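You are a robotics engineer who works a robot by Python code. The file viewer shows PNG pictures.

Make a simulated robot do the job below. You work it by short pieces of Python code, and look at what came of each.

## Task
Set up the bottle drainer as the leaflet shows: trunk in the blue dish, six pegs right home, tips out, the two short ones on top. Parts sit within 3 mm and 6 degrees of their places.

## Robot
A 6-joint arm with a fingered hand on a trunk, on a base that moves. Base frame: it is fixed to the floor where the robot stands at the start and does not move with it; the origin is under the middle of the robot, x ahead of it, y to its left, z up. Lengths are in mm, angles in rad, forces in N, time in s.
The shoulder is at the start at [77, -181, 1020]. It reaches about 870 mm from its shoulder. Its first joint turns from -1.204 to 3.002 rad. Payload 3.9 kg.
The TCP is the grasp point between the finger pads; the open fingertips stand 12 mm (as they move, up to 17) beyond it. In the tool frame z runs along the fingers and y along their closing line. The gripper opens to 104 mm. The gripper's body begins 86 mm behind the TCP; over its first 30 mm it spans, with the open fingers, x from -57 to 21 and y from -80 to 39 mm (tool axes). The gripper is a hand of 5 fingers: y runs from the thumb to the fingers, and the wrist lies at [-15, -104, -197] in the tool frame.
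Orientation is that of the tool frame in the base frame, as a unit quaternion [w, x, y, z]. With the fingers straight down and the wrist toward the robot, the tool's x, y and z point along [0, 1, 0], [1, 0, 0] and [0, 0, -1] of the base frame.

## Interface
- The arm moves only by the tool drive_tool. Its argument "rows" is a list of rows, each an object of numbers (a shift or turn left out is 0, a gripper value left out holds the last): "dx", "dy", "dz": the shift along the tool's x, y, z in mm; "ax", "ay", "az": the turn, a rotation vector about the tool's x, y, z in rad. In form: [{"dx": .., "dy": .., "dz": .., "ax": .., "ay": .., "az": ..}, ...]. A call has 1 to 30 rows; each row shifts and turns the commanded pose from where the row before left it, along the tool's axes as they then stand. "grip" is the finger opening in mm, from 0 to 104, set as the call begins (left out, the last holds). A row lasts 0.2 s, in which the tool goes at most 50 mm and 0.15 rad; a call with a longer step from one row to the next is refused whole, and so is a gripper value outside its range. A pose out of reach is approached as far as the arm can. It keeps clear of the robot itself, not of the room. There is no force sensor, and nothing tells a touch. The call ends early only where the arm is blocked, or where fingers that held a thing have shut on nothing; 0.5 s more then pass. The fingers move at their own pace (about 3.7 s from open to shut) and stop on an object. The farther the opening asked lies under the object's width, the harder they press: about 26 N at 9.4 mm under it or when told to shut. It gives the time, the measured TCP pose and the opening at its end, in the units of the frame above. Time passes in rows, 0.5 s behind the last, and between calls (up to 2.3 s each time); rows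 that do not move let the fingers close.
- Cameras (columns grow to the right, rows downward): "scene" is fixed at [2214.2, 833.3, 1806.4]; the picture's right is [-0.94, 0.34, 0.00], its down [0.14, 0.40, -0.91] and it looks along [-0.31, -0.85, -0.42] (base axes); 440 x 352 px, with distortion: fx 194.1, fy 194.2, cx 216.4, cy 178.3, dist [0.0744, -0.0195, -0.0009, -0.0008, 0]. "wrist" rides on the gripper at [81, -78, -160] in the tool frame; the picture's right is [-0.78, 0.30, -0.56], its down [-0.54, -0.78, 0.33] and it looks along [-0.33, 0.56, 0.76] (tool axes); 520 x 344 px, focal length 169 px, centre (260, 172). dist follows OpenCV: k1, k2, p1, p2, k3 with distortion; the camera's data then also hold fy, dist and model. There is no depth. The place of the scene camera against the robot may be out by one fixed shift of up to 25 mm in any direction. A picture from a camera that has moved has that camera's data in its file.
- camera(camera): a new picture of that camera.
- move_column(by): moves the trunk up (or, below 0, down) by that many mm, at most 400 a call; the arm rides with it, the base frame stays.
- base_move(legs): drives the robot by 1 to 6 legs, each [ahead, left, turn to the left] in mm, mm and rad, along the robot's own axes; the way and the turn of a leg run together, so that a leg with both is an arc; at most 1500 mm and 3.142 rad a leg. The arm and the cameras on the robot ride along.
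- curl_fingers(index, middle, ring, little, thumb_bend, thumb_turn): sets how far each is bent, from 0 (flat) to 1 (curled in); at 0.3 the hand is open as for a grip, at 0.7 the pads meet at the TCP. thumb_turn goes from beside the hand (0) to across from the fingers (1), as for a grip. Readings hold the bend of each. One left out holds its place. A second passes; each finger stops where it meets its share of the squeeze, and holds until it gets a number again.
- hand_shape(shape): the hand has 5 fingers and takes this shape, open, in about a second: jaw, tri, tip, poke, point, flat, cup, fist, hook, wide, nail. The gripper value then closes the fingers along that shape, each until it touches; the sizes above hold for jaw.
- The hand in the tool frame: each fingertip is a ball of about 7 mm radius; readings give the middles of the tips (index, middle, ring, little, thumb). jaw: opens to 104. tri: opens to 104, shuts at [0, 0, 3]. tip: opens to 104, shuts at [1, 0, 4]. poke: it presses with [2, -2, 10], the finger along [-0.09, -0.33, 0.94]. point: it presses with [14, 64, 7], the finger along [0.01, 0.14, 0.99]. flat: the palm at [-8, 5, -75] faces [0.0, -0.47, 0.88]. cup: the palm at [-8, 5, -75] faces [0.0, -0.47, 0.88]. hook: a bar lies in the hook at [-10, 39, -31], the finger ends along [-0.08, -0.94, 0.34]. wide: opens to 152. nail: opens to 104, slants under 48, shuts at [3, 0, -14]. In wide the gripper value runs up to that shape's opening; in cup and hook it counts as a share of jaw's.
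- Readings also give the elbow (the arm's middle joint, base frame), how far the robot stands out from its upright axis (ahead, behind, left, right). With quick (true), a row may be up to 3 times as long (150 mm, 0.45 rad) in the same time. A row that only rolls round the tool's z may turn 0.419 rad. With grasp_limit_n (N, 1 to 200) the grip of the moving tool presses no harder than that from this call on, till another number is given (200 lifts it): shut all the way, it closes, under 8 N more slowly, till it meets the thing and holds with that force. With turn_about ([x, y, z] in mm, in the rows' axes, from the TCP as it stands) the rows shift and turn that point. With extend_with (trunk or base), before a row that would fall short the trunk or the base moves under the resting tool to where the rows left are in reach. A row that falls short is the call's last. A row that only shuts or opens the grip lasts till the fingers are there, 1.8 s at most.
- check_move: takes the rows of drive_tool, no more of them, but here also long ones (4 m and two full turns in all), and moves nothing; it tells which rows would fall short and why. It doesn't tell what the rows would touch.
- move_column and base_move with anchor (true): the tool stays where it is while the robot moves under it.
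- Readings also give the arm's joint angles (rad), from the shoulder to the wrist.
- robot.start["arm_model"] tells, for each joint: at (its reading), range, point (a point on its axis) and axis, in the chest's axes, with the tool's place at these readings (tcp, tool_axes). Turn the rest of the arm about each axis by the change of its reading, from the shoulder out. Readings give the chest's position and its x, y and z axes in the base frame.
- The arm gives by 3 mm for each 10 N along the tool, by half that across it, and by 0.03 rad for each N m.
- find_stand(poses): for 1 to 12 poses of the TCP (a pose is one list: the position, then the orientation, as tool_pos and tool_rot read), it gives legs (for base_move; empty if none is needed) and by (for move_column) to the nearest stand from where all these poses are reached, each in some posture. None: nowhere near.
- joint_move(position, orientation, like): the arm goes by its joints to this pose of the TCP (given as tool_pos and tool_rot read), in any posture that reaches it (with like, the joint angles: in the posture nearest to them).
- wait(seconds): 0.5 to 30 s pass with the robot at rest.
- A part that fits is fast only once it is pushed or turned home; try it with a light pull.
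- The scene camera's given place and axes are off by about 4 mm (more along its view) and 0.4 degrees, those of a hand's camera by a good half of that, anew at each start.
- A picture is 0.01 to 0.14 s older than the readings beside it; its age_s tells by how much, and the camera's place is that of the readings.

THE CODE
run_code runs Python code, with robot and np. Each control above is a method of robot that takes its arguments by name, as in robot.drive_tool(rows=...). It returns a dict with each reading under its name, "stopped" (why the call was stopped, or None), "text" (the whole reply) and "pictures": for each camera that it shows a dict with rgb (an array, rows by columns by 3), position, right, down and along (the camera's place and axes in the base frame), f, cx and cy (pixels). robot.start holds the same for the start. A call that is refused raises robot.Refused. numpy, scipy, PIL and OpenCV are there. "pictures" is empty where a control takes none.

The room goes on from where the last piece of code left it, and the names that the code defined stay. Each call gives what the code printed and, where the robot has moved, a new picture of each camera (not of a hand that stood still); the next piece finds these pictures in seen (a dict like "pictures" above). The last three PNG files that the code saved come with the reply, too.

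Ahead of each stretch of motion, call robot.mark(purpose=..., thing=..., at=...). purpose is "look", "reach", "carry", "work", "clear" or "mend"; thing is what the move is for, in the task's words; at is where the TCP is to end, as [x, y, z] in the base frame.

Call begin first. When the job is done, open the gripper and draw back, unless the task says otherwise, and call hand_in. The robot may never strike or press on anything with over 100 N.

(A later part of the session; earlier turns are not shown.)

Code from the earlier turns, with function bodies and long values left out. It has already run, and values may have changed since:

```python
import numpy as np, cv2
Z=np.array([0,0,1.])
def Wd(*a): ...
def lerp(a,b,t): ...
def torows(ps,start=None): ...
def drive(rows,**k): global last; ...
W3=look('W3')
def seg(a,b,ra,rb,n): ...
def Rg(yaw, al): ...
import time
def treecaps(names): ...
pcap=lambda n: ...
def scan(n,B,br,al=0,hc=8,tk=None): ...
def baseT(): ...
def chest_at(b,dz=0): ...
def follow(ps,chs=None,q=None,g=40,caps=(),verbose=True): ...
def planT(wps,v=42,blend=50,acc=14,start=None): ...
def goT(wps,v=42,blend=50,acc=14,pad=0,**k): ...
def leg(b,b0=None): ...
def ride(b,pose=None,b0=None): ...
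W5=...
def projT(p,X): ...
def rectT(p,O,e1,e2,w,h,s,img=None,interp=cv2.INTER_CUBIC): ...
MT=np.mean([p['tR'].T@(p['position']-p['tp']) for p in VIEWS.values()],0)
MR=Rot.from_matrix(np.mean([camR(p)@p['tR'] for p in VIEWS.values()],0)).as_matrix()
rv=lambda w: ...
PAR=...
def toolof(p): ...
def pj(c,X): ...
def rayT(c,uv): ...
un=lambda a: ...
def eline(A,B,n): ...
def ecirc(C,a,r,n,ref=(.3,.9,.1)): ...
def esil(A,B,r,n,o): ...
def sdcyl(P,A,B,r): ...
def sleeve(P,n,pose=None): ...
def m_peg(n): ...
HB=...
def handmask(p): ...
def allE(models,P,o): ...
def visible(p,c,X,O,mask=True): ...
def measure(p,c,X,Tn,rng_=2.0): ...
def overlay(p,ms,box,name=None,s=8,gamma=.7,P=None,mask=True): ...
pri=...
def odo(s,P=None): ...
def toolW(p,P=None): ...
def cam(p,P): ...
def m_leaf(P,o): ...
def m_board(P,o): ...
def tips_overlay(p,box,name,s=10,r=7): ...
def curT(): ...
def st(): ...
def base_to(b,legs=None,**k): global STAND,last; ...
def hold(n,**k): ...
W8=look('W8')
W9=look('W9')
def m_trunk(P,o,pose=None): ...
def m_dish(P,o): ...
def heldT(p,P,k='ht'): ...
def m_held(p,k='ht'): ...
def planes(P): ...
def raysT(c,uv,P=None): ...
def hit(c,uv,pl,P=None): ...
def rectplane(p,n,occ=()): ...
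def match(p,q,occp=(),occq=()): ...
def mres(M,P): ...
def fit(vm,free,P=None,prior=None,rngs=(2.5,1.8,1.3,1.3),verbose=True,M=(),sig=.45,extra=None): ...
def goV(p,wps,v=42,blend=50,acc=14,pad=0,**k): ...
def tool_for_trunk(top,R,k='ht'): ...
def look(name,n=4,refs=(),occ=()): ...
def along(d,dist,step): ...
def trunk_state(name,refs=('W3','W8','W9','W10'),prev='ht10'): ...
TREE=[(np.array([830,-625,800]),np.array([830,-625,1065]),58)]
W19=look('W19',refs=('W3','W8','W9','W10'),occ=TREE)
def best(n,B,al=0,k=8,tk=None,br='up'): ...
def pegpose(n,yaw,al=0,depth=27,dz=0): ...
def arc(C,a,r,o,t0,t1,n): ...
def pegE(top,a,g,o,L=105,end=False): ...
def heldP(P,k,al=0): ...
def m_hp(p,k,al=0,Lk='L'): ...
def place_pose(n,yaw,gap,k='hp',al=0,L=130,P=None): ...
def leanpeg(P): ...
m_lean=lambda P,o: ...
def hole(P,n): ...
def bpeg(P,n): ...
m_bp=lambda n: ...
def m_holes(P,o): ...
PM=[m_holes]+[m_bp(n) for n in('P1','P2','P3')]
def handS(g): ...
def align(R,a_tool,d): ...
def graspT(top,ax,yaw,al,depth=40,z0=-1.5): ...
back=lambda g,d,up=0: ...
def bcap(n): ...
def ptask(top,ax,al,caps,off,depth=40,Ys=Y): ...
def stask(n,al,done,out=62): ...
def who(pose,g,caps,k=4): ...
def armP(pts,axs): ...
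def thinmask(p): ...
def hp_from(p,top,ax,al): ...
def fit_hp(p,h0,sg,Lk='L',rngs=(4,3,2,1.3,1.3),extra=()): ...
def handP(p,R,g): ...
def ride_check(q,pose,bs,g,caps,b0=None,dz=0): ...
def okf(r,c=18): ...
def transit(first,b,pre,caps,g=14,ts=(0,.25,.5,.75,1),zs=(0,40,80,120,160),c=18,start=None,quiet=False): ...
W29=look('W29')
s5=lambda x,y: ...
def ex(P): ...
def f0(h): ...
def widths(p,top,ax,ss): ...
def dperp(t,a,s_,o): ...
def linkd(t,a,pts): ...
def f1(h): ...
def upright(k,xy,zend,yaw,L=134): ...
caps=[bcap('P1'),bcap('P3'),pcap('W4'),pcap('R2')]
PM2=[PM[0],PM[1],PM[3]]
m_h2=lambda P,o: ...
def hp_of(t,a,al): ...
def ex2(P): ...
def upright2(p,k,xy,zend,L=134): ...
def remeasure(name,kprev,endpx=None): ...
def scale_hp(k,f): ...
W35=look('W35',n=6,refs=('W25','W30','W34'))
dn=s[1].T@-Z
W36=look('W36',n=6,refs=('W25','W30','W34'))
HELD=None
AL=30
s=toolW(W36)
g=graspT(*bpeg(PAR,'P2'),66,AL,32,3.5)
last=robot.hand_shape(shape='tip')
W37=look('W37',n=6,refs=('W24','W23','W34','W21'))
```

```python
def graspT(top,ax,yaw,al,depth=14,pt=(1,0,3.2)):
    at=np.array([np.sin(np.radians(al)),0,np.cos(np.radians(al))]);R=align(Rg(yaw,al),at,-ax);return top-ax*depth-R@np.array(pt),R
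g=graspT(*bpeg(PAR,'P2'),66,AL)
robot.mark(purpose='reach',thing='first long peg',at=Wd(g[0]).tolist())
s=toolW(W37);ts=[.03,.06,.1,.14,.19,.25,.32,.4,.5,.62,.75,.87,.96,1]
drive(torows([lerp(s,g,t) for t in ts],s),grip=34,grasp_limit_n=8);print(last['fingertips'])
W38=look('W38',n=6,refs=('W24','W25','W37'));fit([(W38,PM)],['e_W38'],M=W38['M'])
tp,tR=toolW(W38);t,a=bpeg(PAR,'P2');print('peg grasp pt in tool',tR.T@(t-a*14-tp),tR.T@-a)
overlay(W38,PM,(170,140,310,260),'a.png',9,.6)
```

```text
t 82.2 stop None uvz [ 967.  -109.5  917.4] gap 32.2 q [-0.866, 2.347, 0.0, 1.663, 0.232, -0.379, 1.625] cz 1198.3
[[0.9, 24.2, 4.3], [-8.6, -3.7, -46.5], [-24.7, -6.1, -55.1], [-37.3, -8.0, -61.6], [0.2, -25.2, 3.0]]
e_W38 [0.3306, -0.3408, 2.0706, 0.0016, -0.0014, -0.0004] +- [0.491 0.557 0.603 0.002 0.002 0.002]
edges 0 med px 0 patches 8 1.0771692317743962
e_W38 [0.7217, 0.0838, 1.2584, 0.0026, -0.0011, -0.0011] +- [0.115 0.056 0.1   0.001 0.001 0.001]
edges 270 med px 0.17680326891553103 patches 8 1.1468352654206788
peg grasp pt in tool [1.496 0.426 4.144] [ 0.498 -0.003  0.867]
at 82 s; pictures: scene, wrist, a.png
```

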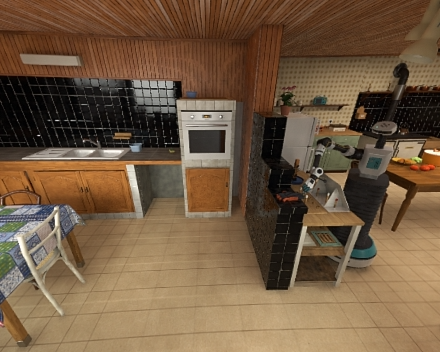

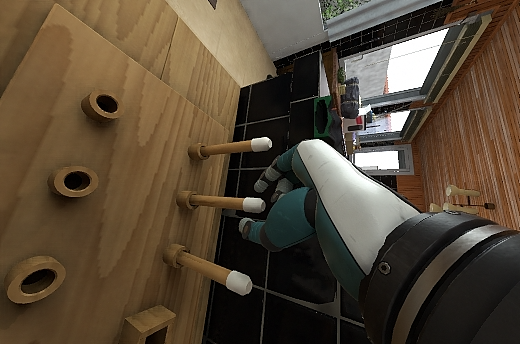

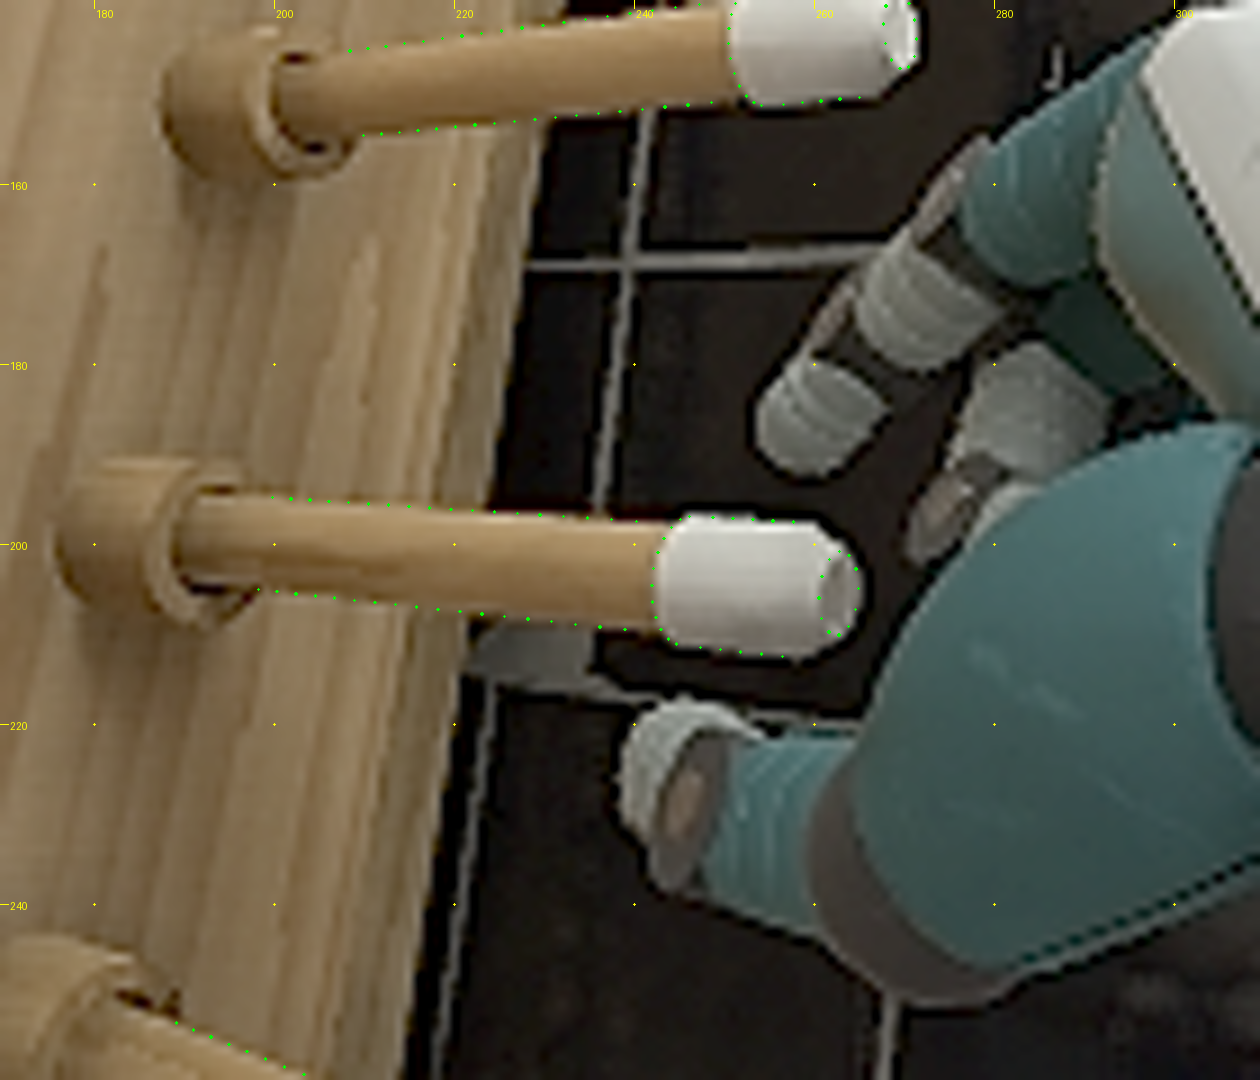

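```python
def thinmask(p):
    m=np.zeros((344,520),np.uint8);c=(MT+PAR['mt'],rv(PAR['mr'])@MR);ft=np.array(p['rd']['fingertips']);d=pj(c,ft[4])-pj(c,np.array([-.4,-13.9,2.6]))
    th=np.array([[241,210],[249,207],[258,209],[267,210],[272,200],[280,191],[292,185],[300,240],[258,236],[241,220]],float);th[[0,1,2,3,9]]+=d*[[1],[1],[.8],[.5],[1]]
    for poly in (HB,th.round().astype(int),[[246,198],[246,188],[275,155],[296,140],[290,185],[262,199]]): cv2.fillPoly(m,[np.array(poly)],1)
    p['hm']=m
hold(1,grip=0);print(last['fingertips'],last['bend'])
W39=look('W39',n=6,refs=('W38',));fit([(W39,PM2)],['e_W39'],M=W39['M'],verbose=False)
h0=hp_from(W39,*bpeg(PAR,'P2'),AL);print(h0)
k39=fit_hp(W39,h0,[2,3,.3,.03,.03],105)
overlay(W39,[m_hp(W39,k39,AL,105)],(170,165,290,240),'a.png',11,.6)
```

```text
t 83.7 stop None uvz [ 968.9 -107.6  917.5] gap 11.8 q [-0.867, 2.349, 0.0, 1.66, 0.232, -0.375, 1.628] cz 1198.3
[[1.6, 11.2, 4.2], [-8.9, -3.7, -52.3], [-24.5, -7.5, -59.9], [-36.0, -7.4, -66.0], [0.4, -13.2, 3.1]] [0.65, 0.96, 0.98, 0.99, 0.65, 1.0]
e_W39 [-0.3572, -1.2067, 0.7796, 0.0013, -0.0003, -0.0018] +- [0.297 0.404 0.205 0.001 0.002 0.001]
edges 0 med px 0 patches 5 0.3510380484686071
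[ 1.351 -0.196 12.951 -0.003 -0.002]
hpW39 [0.4589, 0.7141, 13.0413, 0.0042, -0.0198] +- [0.481 0.324 0.285 0.019 0.011]
edges 51 med px 0.15527834716487418 patches 0 0
at 84 s; pictures: scene, wrist, a.png
```

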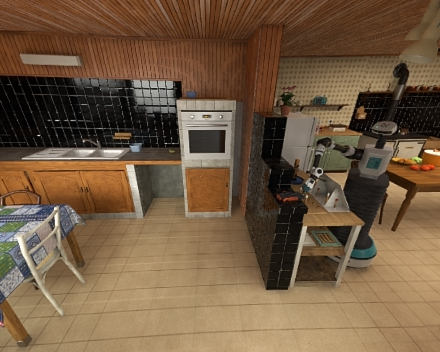

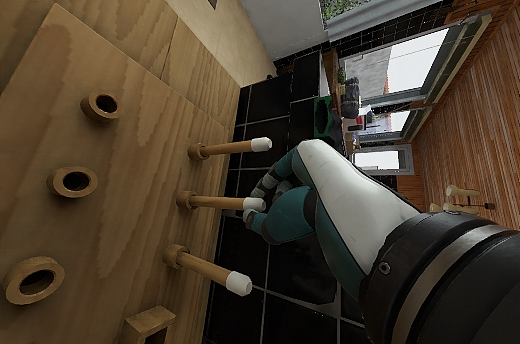

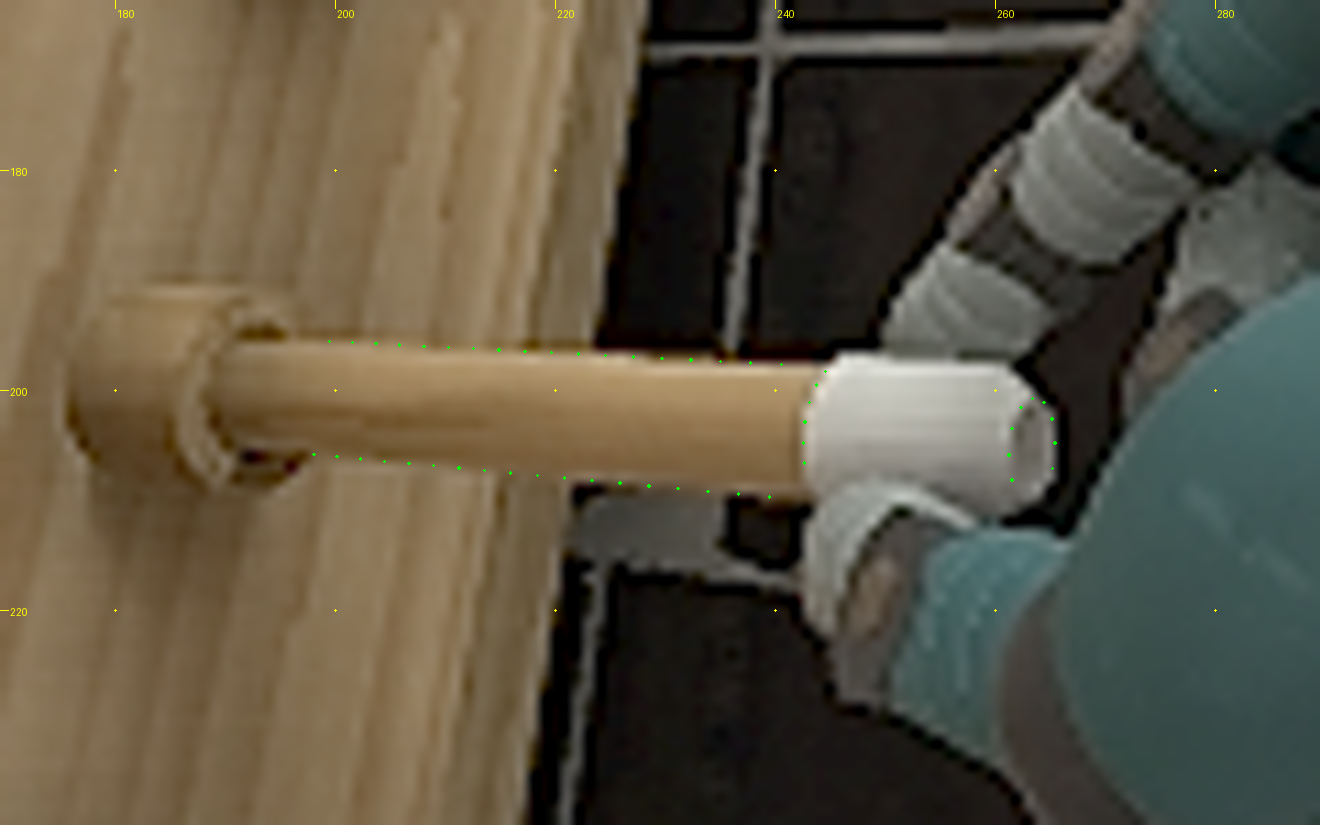

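```python
robot.mark(purpose='carry',thing='first long peg',at=Wd(830,-522,957).tolist())
up_=toolW(W39)[1].T@Z
drive(along(up_,27,6));print(last['fingertips'])
W40=look('W40',n=6,refs=('W38','W37'));fit([(W40,PM2)],['e_W40'],M=W40['M'],verbose=False)
k40=fit_hp(W40,PAR[k39],[.5,.5,.5,.03,.03])
overlay(W40,[m_hp(W40,k40,AL)],(160,165,280,240),'a.png',11,.6)
tp,tR=toolW(W40);t,a=heldP(PAR,k40,AL);print(widths(W40,tp+tR@t,tR@a,range(30,128,8)).T.round(2))
```

```text
t 85.0 stop None uvz [ 968.1 -108.5  944.3] gap 11.4 q [-0.791, 2.337, 0.0, 1.712, 0.361, -0.389, 1.482] cz 1198.4
[[1.6, 11.2, 4.2], [-6.9, -1.7, -58.7], [-25.7, -4.8, -63.9], [-36.6, -4.6, -71.1], [0.4, -13.2, 3.1]]
e_W40 [-0.7144, 0.0021, -0.02, 0.0015, 0.0003, -0.0006] +- [0.312 0.395 0.271 0.001 0.002 0.001]
edges 0 med px 0 patches 8 0.6421788779126275
hpW40 [0.5116, 0.6793, 13.0955, 0.0076, -0.0249] +- [0.378 0.261 0.285 0.003 0.003]
edges 65 med px 0.16169047909246367 patches 0 0
[[ 30.    38.    46.    54.    62.    70.    78.    86.    94.   102.   110.   118.   126.  ]
 [  7.19   7.15   7.07   7.13   7.29   7.09   6.56   6.7    6.75   5.77   6.73   7.27   6.63]
 [  8.3    7.26   6.49  23.49   2.83   3.35  67.53  85.99 102.12  87.66  90.73  78.33  82.78]
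 [  4.06   6.23   3.51  36.91  30.65  23.12  56.2   57.53  99.32  91.33  98.81  86.79  77.29]]
at 85 s; pictures: scene, wrist, a.png
```

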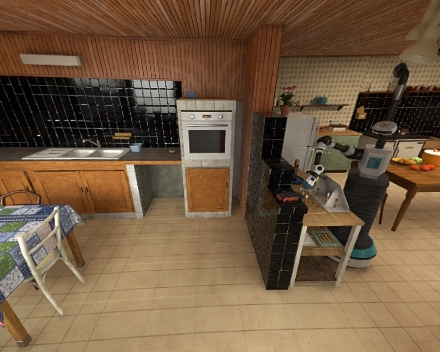

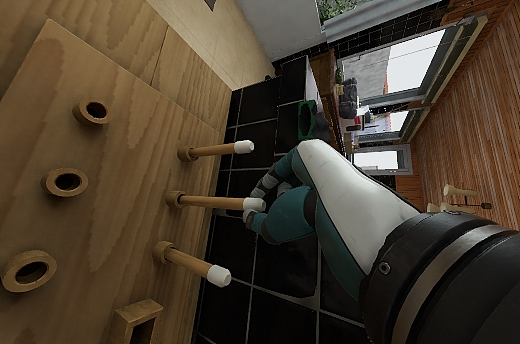

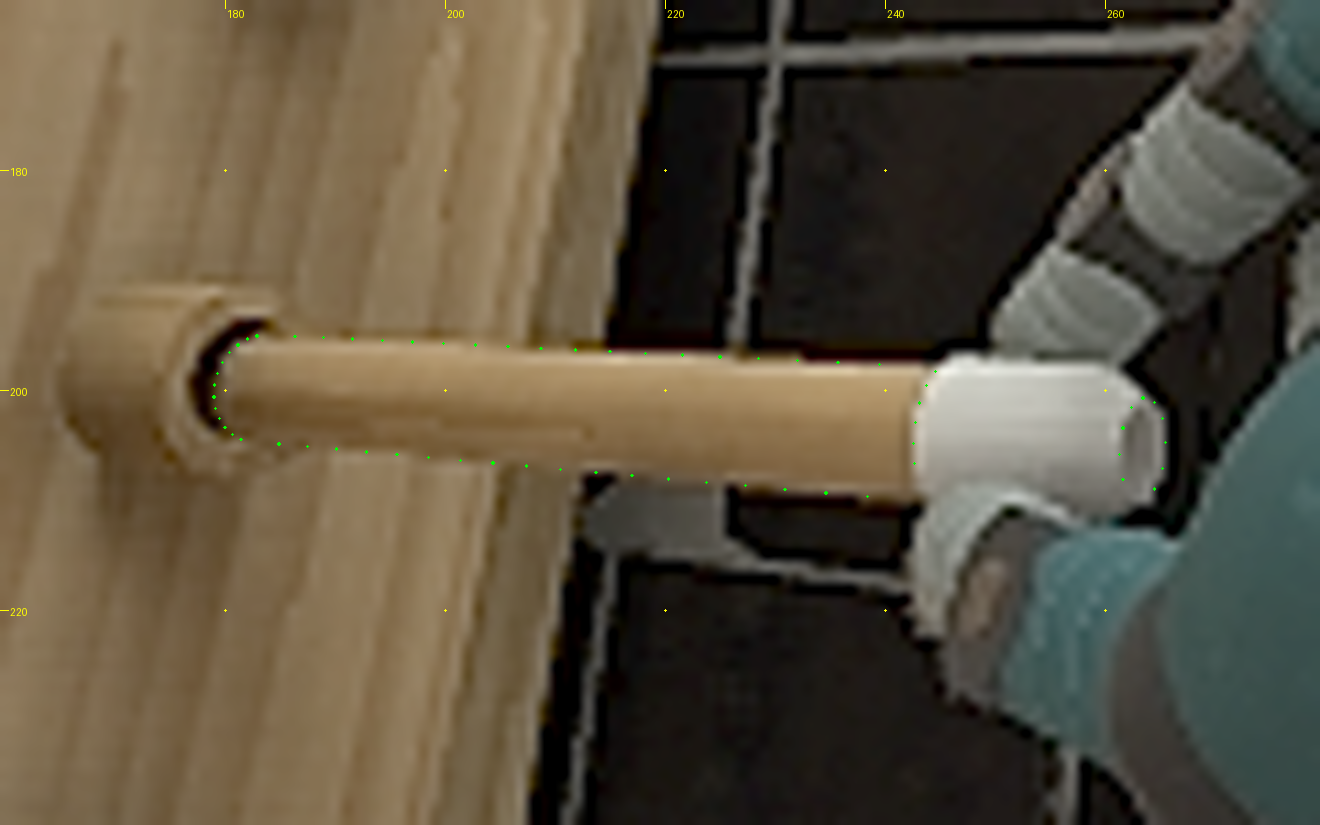

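```python
def handS(g):
    y=g/2+7;S=[]
    S+=seg((1,y,3),(5,(y+28)/2+5,-32),7.5,10,4)+seg((5,(y+28)/2+5,-32),(9,28,-68),10,13,3)[1:]
    for x in (-9,-27,-45): S+=seg((x,26,-70),(x,14,-36),12,11,3)+seg((x,14,-36),(x+3,-6,-42),11,10,3)[1:]+[np.r_[x+3,-6,-60,8]]
    S+=seg((0,-y,3),(0,-(y+45)/2-3,-42),8,13,4)+seg((0,-(y+45)/2-3,-42),(0,-42,-95),13,22,3)[1:]
    for x in (-36,0): S+=seg((x,-48,-122),(x,16,-84),23,22,4)
    S+=seg((-15,-58,-136),(-15,-104,-197),36,42,4)
    S+=[np.r_[83,-81,-164,21],np.r_[50,-81,-164,18]]
    return np.array(S)
def search_place(n,k,first,caps,hs,ys,L=134,vs=(None,),s=None,top=6):
    global HELD
    res=[];H_=heldP(PAR,k,AL)+(L,)
    for v in vs:
      for h in hs:
        b=np.r_[baseT()[:2],h] if v is None else np.array([260,v,h],float)
        for y in ys:
            A=place_pose(n,y,35,k,AL,L);Bq=place_pose(n,y,-42,k,AL,L);HELD=None
            Ys,S,Q=scan(n,[tuple(b)+(last['chest position'][2],)],'up',tk=(np.array([y]),Bq[0][None],Bq[1][None],caps,A[0]-Bq[0]),hc=-99)
            if S[0,0]<1: continue
            HELD=H_;o=transit(first,b,[A],caps,start=s,quiet=True,ts=(0,.3,.6,.9),zs=(0,50,100,150))
            if not o: continue
            HELD=None;r=follow(planT([Bq],start=A,v=15),chest_at(b),o[0][-1],g=30,caps=caps,verbose=False)
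            if okf(r,8): res.append((o[0][0]-25*min(r['sig'],.25)-.15*min(r['hand'],25),b,y,o[0],r))
    res.sort(key=lambda x:x[0]);HELD=H_
    for c,b,y,o,r in res[:top]: print(round(c,1),b.round(),y,o[:7],{k:round(float(r[k]),2) for k in('marg','sig','arm','hand')})
    return res
caps=[bcap('P1'),bcap('P3'),pcap('W4'),pcap('R2')]+treecaps([])
s=toolW(W40);first=[(s[0]+Z*30,s[1])];t0=time.time()
RES=search_place('lowL',k40,first,caps,(13,16,19,22,25),(75,85,95),s=s);print(time.time()-t0)
```

```text
4.3 [ 261. -300.   22.] 75 (14, 0.6, 50, 36, 25, 25, np.float64(0.23)) {'marg': 0.23, 'sig': 0.24, 'arm': 71.87, 'hand': 28.48}
5.4 [ 261. -300.   22.] 85 (15, 0.9, 50, 33, 27, 25, np.float64(0.23)) {'marg': 0.25, 'sig': 0.23, 'arm': 76.87, 'hand': 26.32}
6.2 [ 261. -300.   25.] 75 (14, 0.6, 100, 64, 22, 25, np.float64(0.23)) {'marg': 0.2, 'sig': 0.16, 'arm': 64.58, 'hand': 28.48}
6.8 [ 261. -300.   22.] 95 (16, 0.6, 0, 37, 29, 23, np.float64(0.22)) {'marg': 0.18, 'sig': 0.23, 'arm': 82.7, 'hand': 22.38}
7.8 [ 261. -300.   25.] 85 (15, 0.6, 0, 37, 21, 25, np.float64(0.23)) {'marg': 0.24, 'sig': 0.14, 'arm': 70.5, 'hand': 26.32}
9.1 [ 261. -300.   25.] 95 (16, 0.6, 0, 38, 22, 25, np.float64(0.23)) {'marg': 0.3, 'sig': 0.14, 'arm': 79.42, 'hand': 22.38}
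5.089905738830566
at 85 s; pictures: none, as the robot has not moved
```

```python
c,b,YAW,o,r=RES[0]
goV(W40,o[7],v=36,blend=25,acc=10)
W41=look('W41',n=6,refs=('W38','W37','W23','W20'))
k41=fit_hp(W41,PAR[k40],[.5,.5,.5,.05,.05])
overlay(W41,[m_hp(W41,k41,AL)],(160,165,280,240),'b.png',8,.6)
if abs(last['finger_gap']-11.4)<2.5 and np.abs(PAR[k41][3:]-PAR[k40][3:]).max()<.08:
    base_to(b)
    A=place_pose('lowL',YAW,14,k41,AL,134);r=follow(planT([place_pose('lowL',YAW,45,k41,AL,134),A]),g=14,caps=caps)
    if r['err']<.005 and r['arm']>15:
        goT([place_pose('lowL',YAW,45,k41,AL,134),A],v=36,acc=9,blend=25)
        W42=look('W42',n=6,refs=('W9','W10','W19','W7','W8'),occ=TREE)
        k42=fit_hp(W42,PAR[k41],[.5,.5,.5,.05,.05])
        overlay(W42,[m_hp(W42,k42,AL),m_trunk,m_dish],(90,110,290,300),'a.png',7,.6)
```

```text
t 87.4 stop None uvz [ 890.2 -139.9 1045.3] gap 12.1 q [-0.37, 2.361, 0.0, 2.121, 1.038, -0.621, 0.377] cz 1199.6
e_W41 [1.7653, -1.1237, 0.5636, 0.0019, -0.0001, 0.0007] +- [0.355 0.309 0.232 0.001 0.001 0.001]
edges 0 med px 0 patches 27 0.4508880181361693
hpW41 [0.9082, 1.0534, 13.019, 0.0208, -0.0195] +- [0.381 0.261 0.281 0.004 0.003]
edges 66 med px 0.09036610849643986 patches 0 0
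t 89.5 stop None uvz [ 881.5 -487.5 1045.6] gap 12.1 q [-0.37, 2.361, 0.0, 2.122, 1.033, -0.623, 0.377] cz 1198.8
base [ 258.4 -296.8   21.7]
{'err': 0.0, 'marg': 0.179, 'sig': 0.302, 'arm': 84.765, 'hand': 4.056, 'dq': 0.072} q [-0.45  2.27  0.    2.27  0.87 -0.78  0.15]
t 91.4 stop None uvz [ 830.5 -490.2  993.5] gap 12.1 q [-0.447, 2.288, 0.0, 2.286, 0.866, -0.785, 0.166] cz 1198.8
e_W42 [1.3704, 0.3056, 1.6136, -0.0005, 0.0008, -0.0001] +- [0.138 0.19  0.237 0.001 0.001 0.001]
edges 0 med px 0 patches 73 0.41906748625993223
hpW42 [0.9806, 1.0551, 13.017, 0.0233, -0.0159] +- [0.382 0.26  0.286 0.003 0.003]
edges 65 med px 0.16192691636886566 patches 0 0
at 91 s; pictures: scene, wrist, b.png, a.png
```

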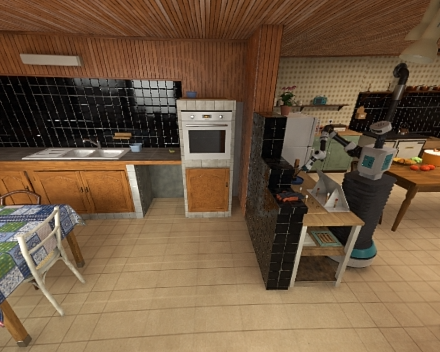

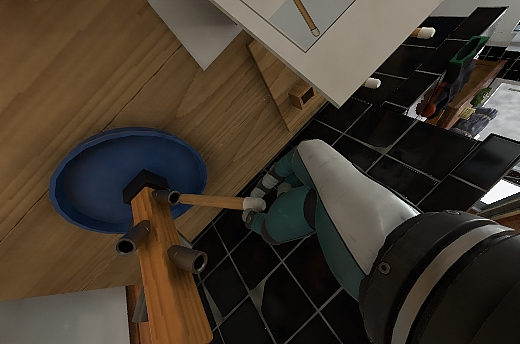

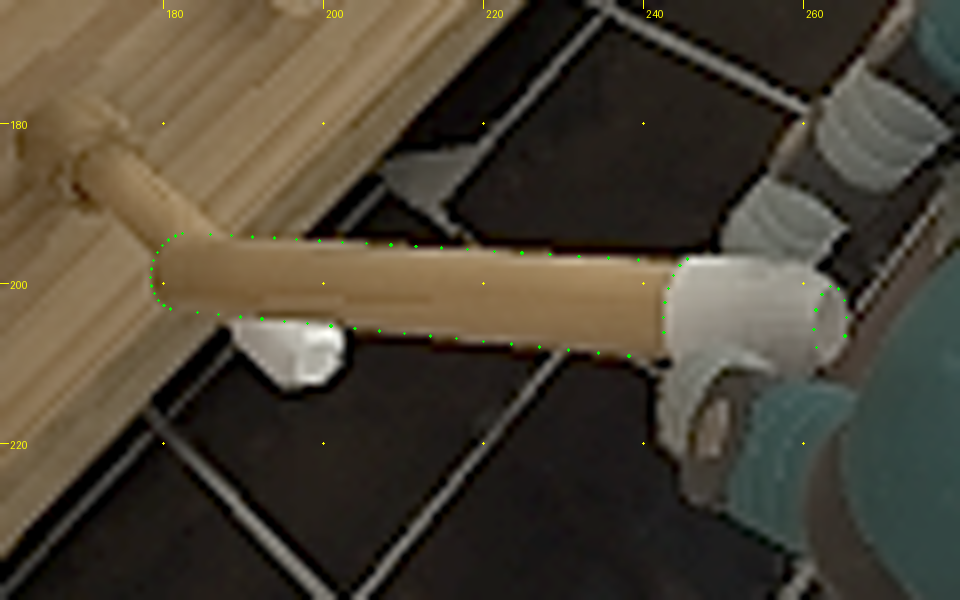

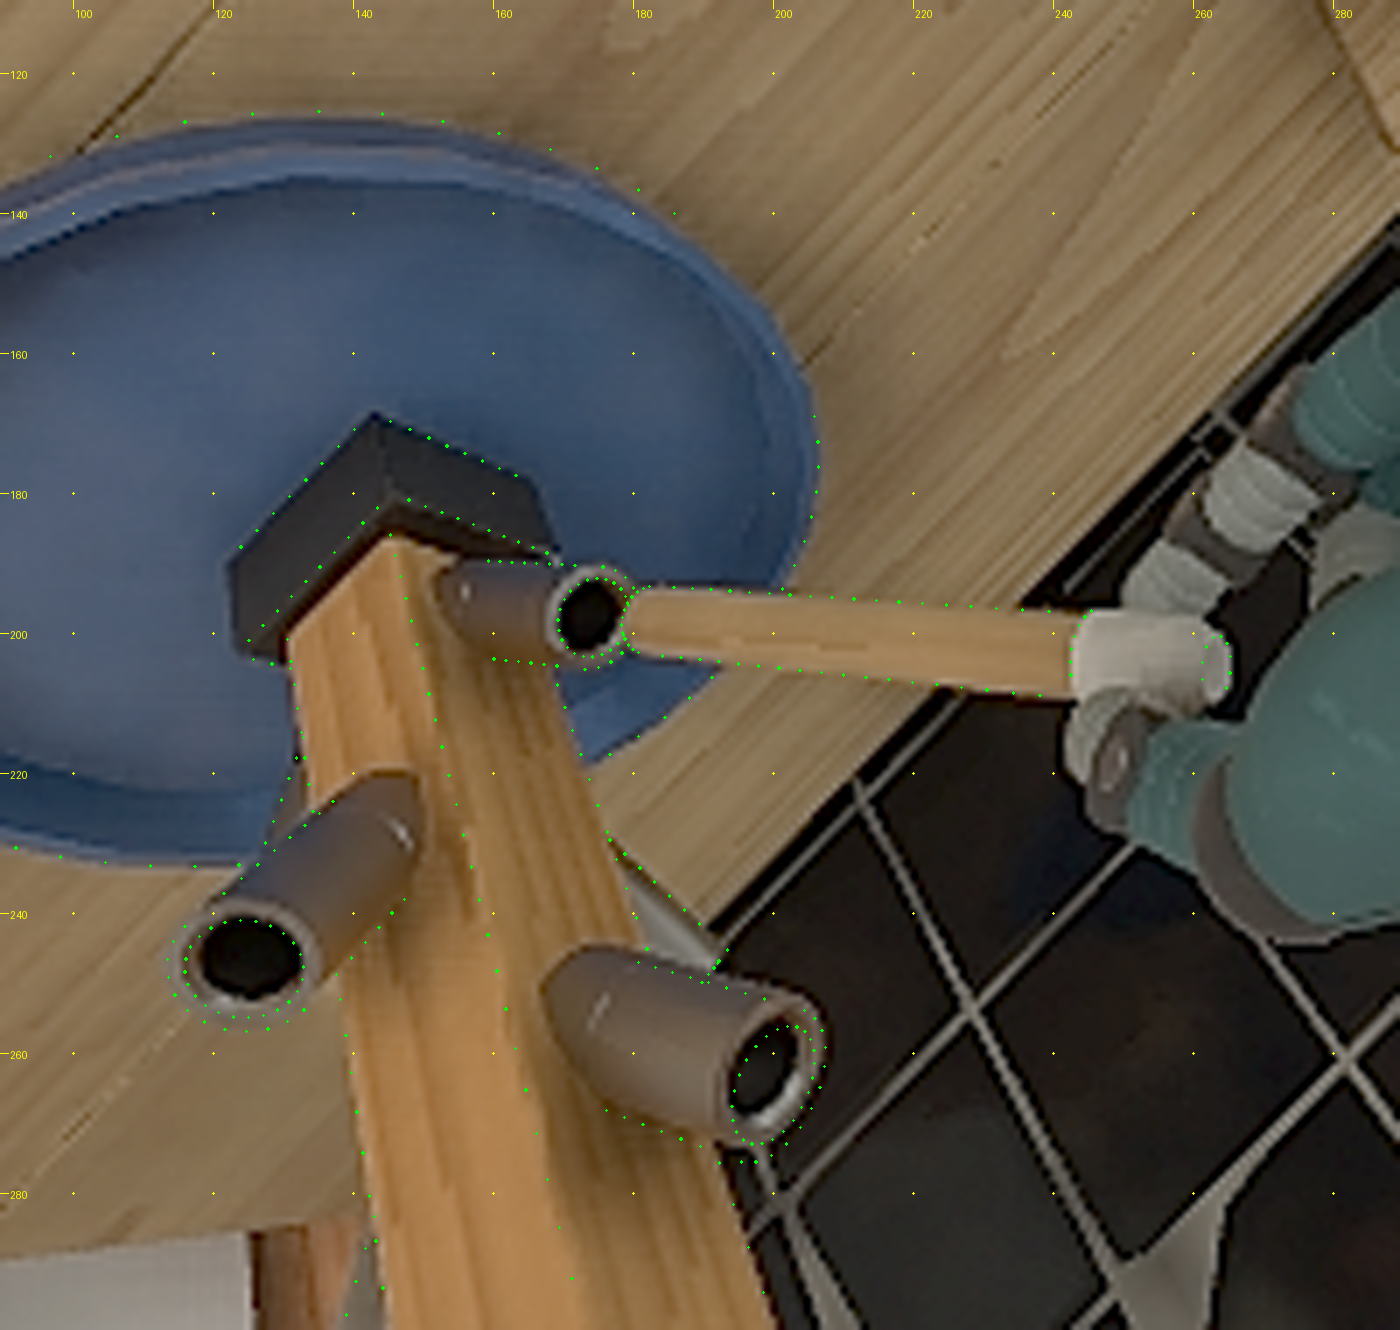

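```python
vm=[(W42,[m_trunk,m_dish,m_hp(W42,k42,AL)]),(W19,[m_trunk,m_dish])]+[(p,[m_dish,m_held(p)]) for p in(W8,W9)]+[(W3,[m_dish]),(W5,[m_dish])]
pri['sl']=[3,5,5,5,.01,2,2,1];pri['dd']=3.;pri['tw']=3.;pri['tp']=3.
fit(vm,['tp','tr','tw','sl','ht','dp','dd'])
print('shoulder z',PAR['tp'][2]-PAR['tw'][2],'socket top',PAR['dp'][2])
def offs_(p,k,n,L=134):
    tp,tR=toolW(p);t,a=heldP(PAR,k,AL);m,ax=sleeve(PAR,n);e=tp+tR@(t+a*L)-m;print(n,'gap',round(e@ax,2),'lateral',e-ax*(e@ax),'angle deg',np.degrees(np.cross(tR@a,ax)));return e@ax
offs_(W42,k42,'lowL')
overlay(W42,vm[0][1],(105,155,225,285),'a.png',10,.6)
```

```text
tp [830.5302, -625.5203, 1058.7878] +- [0.155 0.168 0.298]
tr [0.0016, 0.0015, -0.0168] +- [0.001 0.001 0.002]
tw [17.2615, 17.1956, 229.5622] +- [0.077 0.082 1.662]
sl [45.6653, -61.9935, -117.0382, -172.1573, 0.6971, 11.0699, 8.5373, 0.0793] +- [0.116 0.297 0.335 0.444 0.004 0.057 0.047 0.162]
ht [0.7532, -0.0637, -25.4436, -0.0086, 0.0115, -0.0067] +- [0.213 0.25  0.546 0.001 0.001 0.002]
dp [829.8421, -624.82, 834.2313, -0.0128] +- [0.096 0.12  0.295 0.007]
dd [22.1955, 12.1138, 800.1006, 108.9372, 816.4575, 796.3947, 3.5693] +- [0.14  0.166 0.438 0.151 0.39  0.598 0.171]
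edges 1797 med px 0.17058063083762648 patches 0 0
shoulder z 829.2255802452094 socket top 834.2312598033112
lowL gap 16.74 lateral [ 0.411  0.233 -0.201] angle deg [ 0.033 -0.058  0.048]
at 91 s; pictures: a.png
```

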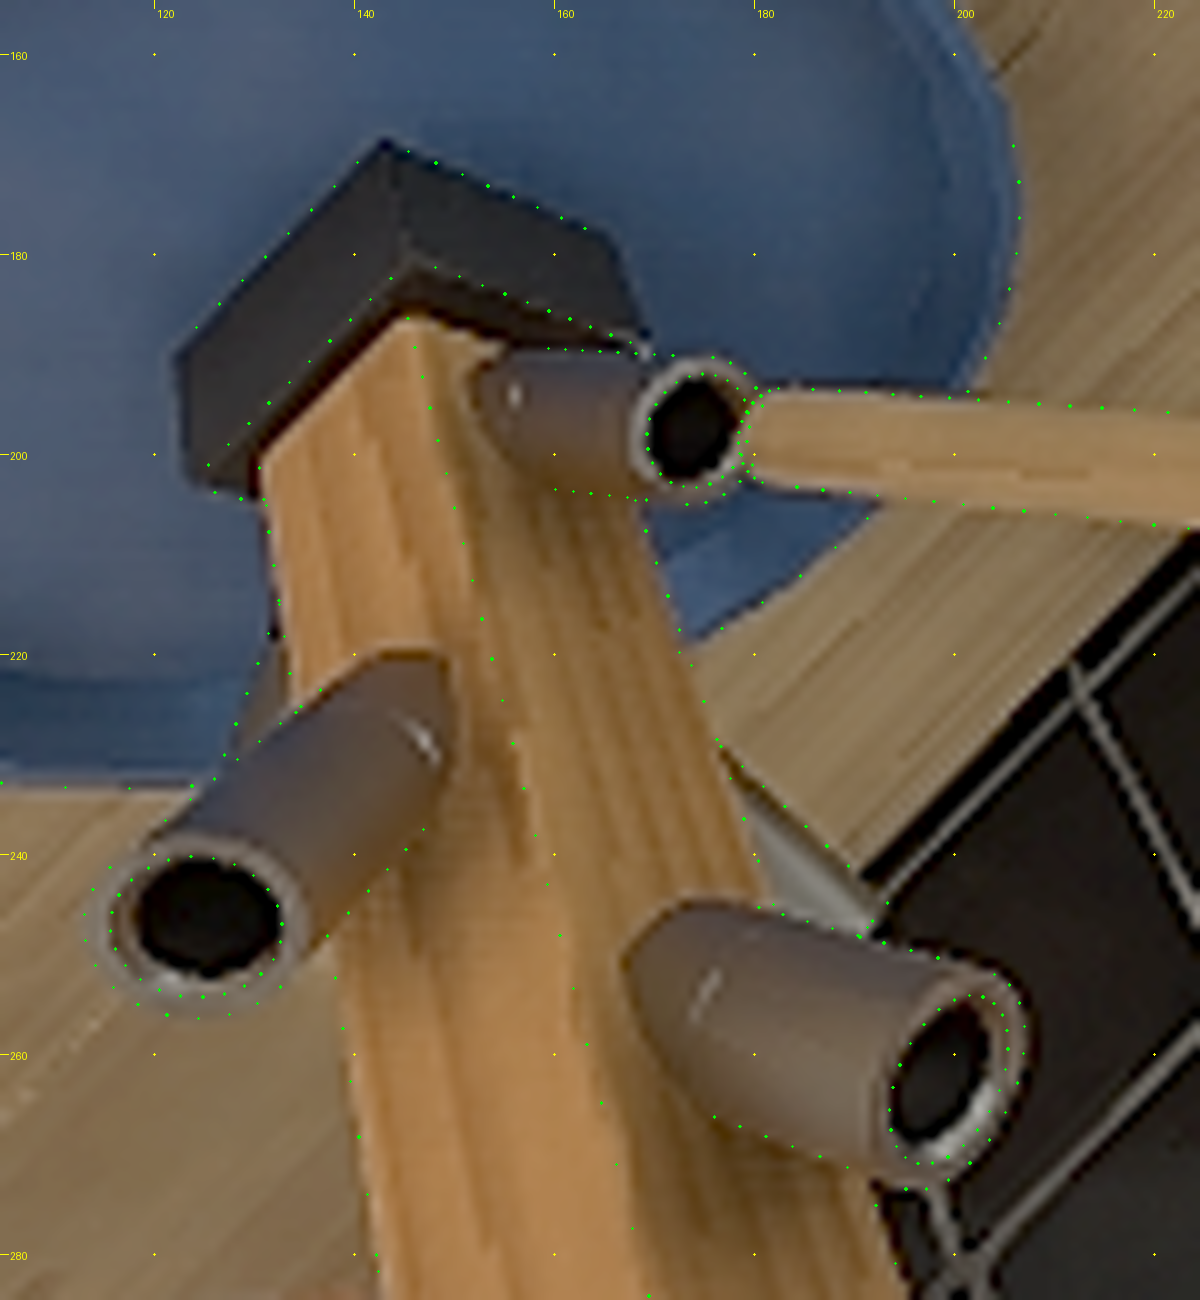

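```python
def place_from(p,n,gap,k,L=134):
    m,ax=sleeve(PAR,n);t,a=heldP(PAR,k,AL);R=align(toolW(p)[1],a,-ax);return m+ax*gap-R@(t+a*L),R
def ins_state(name,n,kprev,refs,L=134,cmd=None,box=(110,130,290,300)):
    p=look(name,n=6,refs=refs,occ=TREE);thinmask(p);tp,tR=toolW(p);m,ax=sleeve(PAR,n);t,a=heldP(PAR,kprev,AL);vis=min(L-2,(tp+tR@t-m)@ax-3)
    k='hp'+name;PAR[k]=PAR[kprev].copy();pri[k]=(PAR[k].copy(),[1,1,6,.05,.05]);tp0=PAR['tp'].copy();pri['tp']=[3,3,.3];pri['tr']=.01
    def ex(P):
        t,a=heldP(P,k,AL);m,ax=sleeve(P,n);tw=tp+tR@t;aw=tR@a;return (tw+aw*((m-tw)@ax/(aw@ax))-m)/.4
    ms=[m_hp(p,k,AL,vis),m_trunk,m_dish]
    fit([(p,ms)],[k,'tp','tr'],extra=ex,rngs=(4,3,2,1.3,1.3));Q={kk:v.copy() for kk,v in PAR.items()};fit([(p,ms)],['dp'],P=Q,prior={'dp':[5,5,.01,.03]},verbose=False);PAR['dp']=Q['dp']
    t,a=heldP(PAR,k,AL);m,ax=sleeve(PAR,n);print('depth',round(L-(tp+tR@t-m)@ax,2),'dish',PAR['dp'],'' if cmd is None else 'arm gives %.2f'%((tp-cmd)@ax), '' if cmd is None else tp-cmd)
    overlay(p,ms,box,'a.png',7,.6);return p,k
s=toolW(W42);G=[place_from(W42,'lowL',g_,k42) for g_ in(11,5,1.5,-2,-6,-11,-16,-21,-26)];CMD=G[-1]
drive(torows(G,s))
W43,k43=ins_state('W43','lowL',k42,('W42','W9','W19'),cmd=CMD[0])
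```

```text
t 94.1 stop None uvz [ 830.6 -518.3  958.9] gap 10.3 q [-0.499, 2.101, 0.0, 2.264, 0.747, -0.855, 0.091] cz 1200.5
e_W43 [0.2648, -0.6147, 2.1139, -0.0005, 0.0004, 0.0001] +- [0.117 0.16  0.153 0.    0.001 0.   ]
edges 0 med px 0 patches 48 0.3885740535947053
hpW43 [0.6648, 0.6112, 12.813, 0.0245, -0.0091] +- [0.79  0.448 0.591 0.01  0.006]
tp [829.8855, -625.119, 1058.8189] +- [0.382 0.307 0.184]
tr [-0.0016, -0.0035, -0.017] +- [0.002 0.002 0.002]
edges 366 med px 0.18846215548652231 patches 0 0
depth 28.14 dish [ 830.669 -624.924  834.232   -0.025] arm gives -2.12 [-0.257 -1.5   -1.502]
at 94 s; pictures: scene, wrist, a.png
```

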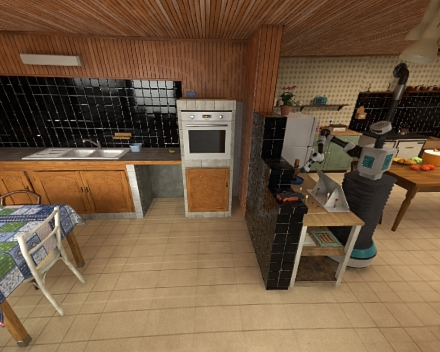

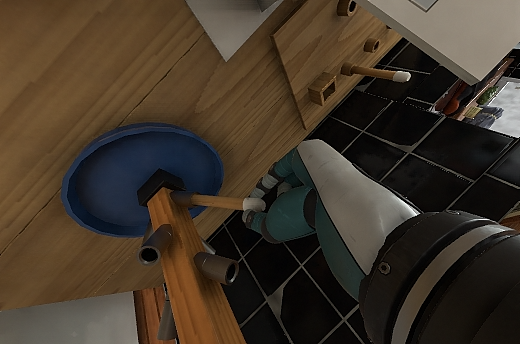

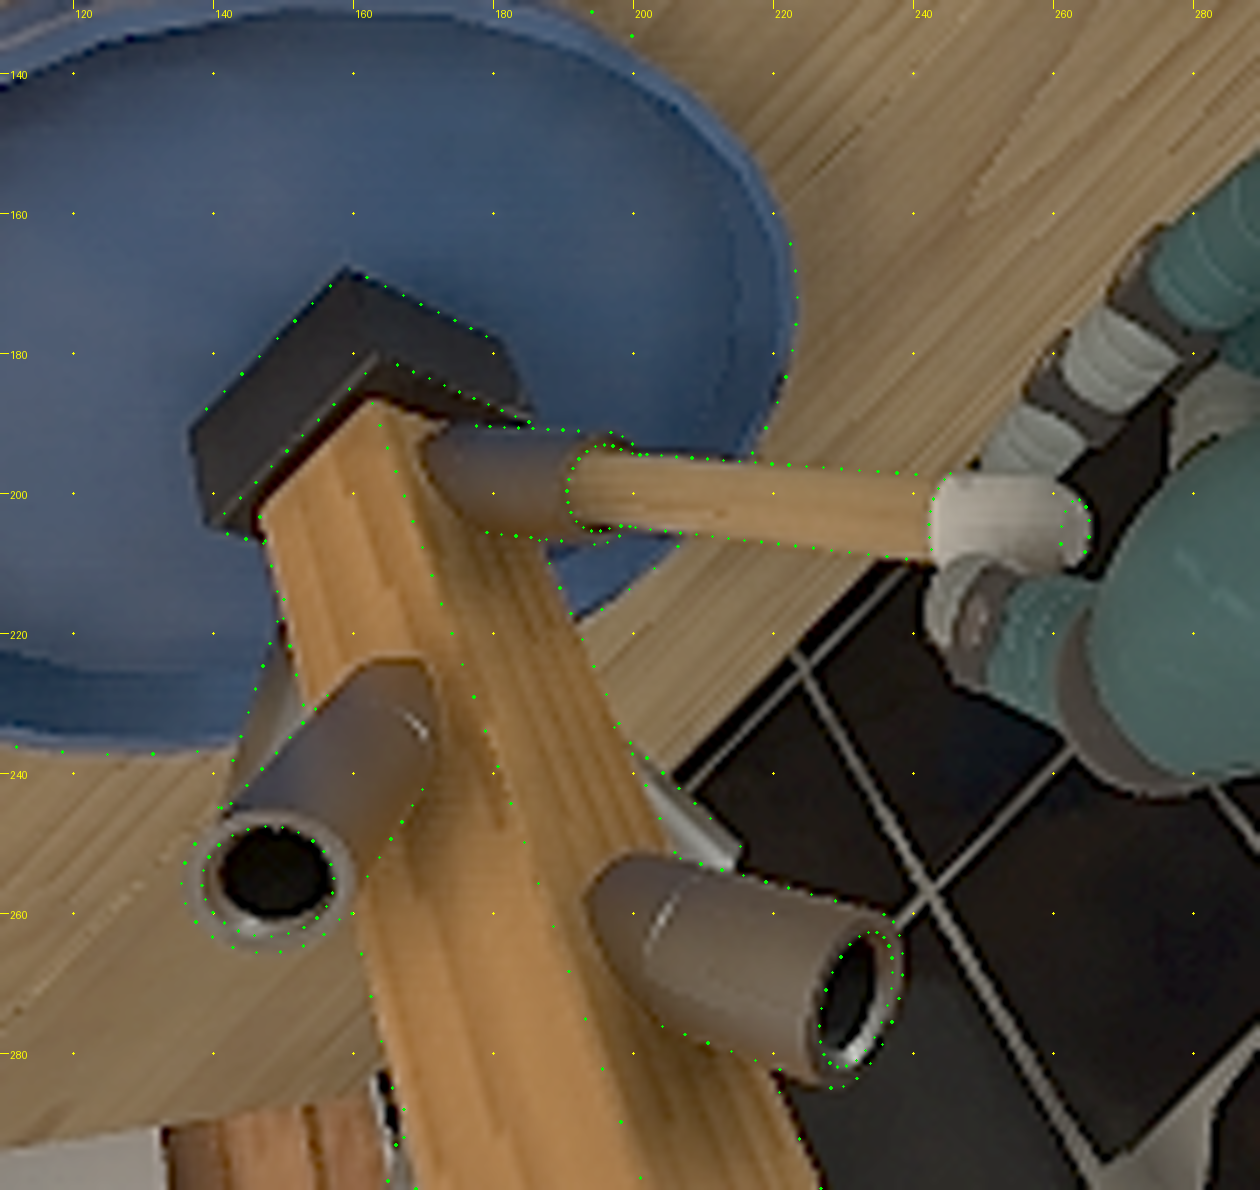

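```python
robot.mark(purpose='work',thing='first long peg, pushed home',at=Wd(CMD[0]-sleeve(PAR,'lowL')[1]*6).tolist())
def push(p,n,d,step=1.5,**k):
    global CP_
    ax=sleeve(PAR,n)[1];CP_=CP_-ax*d;return drive(along(toolW(p)[1].T@-ax,d,step),**k)
CP_=toolW(W43)[0]
push(W43,'lowL',7,grip=0,grasp_limit_n=15);print(last['fingertips'])
W44,k44=ins_state('W44','lowL',k43,('W42','W43','W9','W19'),cmd=CP_)
```

```text
t 95.3 stop None uvz [ 829.1 -519.6  957.5] gap 11.2 q [-0.506, 2.084, 0.0, 2.26, 0.731, -0.859, 0.084] cz 1199.4
[[1.2, 10.8, 4.2], [-6.9, -1.7, -58.7], [-24.7, -4.3, -64.7], [-37.4, -5.5, -69.5], [-0.5, -14.3, 2.8]]
e_W44 [1.4641, -0.2169, 0.7012, -0.0007, 0.0008, -0.001] +- [0.075 0.104 0.099 0.    0.001 0.   ]
edges 0 med px 0 patches 91 0.4449416427939652
hpW44 [0.6918, 0.7198, 14.2847, 0.0237, -0.0239] +- [0.782 0.448 0.582 0.01  0.006]
tp [829.832, -625.1344, 1058.8622] +- [0.38  0.296 0.173]
tr [-0.0012, -0.0038, -0.0122] +- [0.002 0.002 0.002]
edges 368 med px 0.18546252485367468 patches 0 0
depth 29.42 dish [ 830.521 -624.919  834.232   -0.022] arm gives 4.32 [-0.232  3.653  2.582]
at 95 s; pictures: scene, wrist, a.png
```

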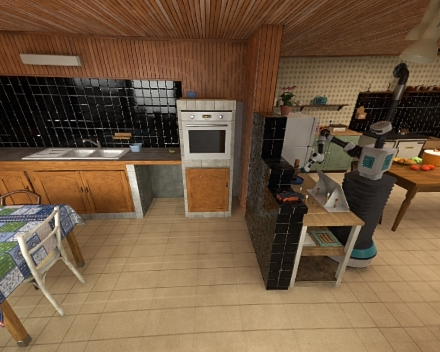

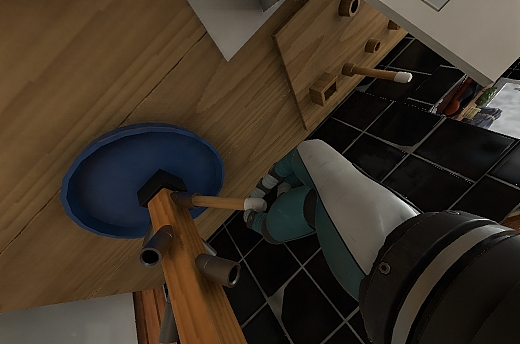

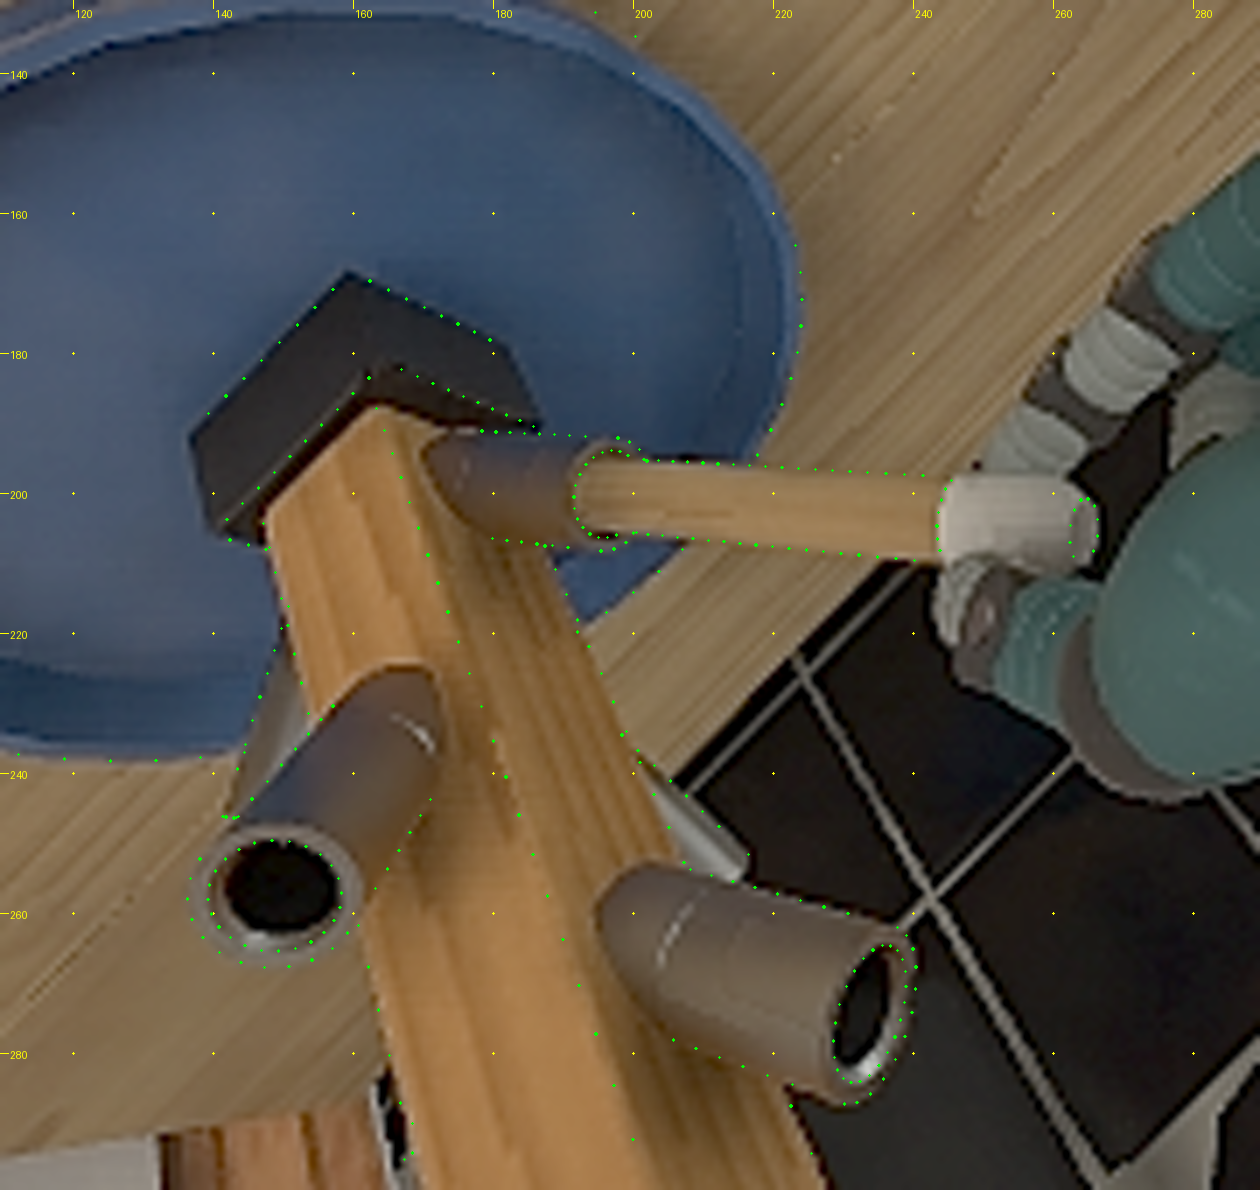

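```python
push(W44,'lowL',-8.5,step=2.2);print(last['fingertips'])
W45,k45=ins_state('W45','lowL',k44,('W42','W43','W44','W9'),cmd=CP_)
```

```text
t 96.4 stop None uvz [ 829.4 -516.9  961.3] gap 11.2 q [-0.499, 2.11, 0.0, 2.265, 0.75, -0.853, 0.096] cz 1199.0
[[1.2, 10.8, 4.2], [-6.9, -1.7, -58.7], [-24.7, -4.3, -64.7], [-37.4, -5.5, -69.5], [0.7, -13.7, 3.8]]
e_W45 [1.4978, -0.8659, 0.834, -0.0008, -0.0017, 0.0002] +- [0.067 0.09  0.087 0.    0.    0.   ]
edges 0 med px 0 patches 107 0.5411295593128174
hpW45 [0.8832, 0.7675, 12.9946, 0.0234, -0.0137] +- [0.793 0.446 0.596 0.009 0.006]
tp [829.8506, -625.3775, 1058.8459] +- [0.376 0.3   0.176]
tr [-0.0011, -0.0046, -0.0105] +- [0.002 0.002 0.002]
edges 366 med px 0.19256511211067773 patches 0 0
depth 26.22 dish [ 830.599 -625.078  834.232   -0.024] arm gives 0.18 [0.054 0.221 0.044]
at 96 s; pictures: scene, wrist, a.png
```

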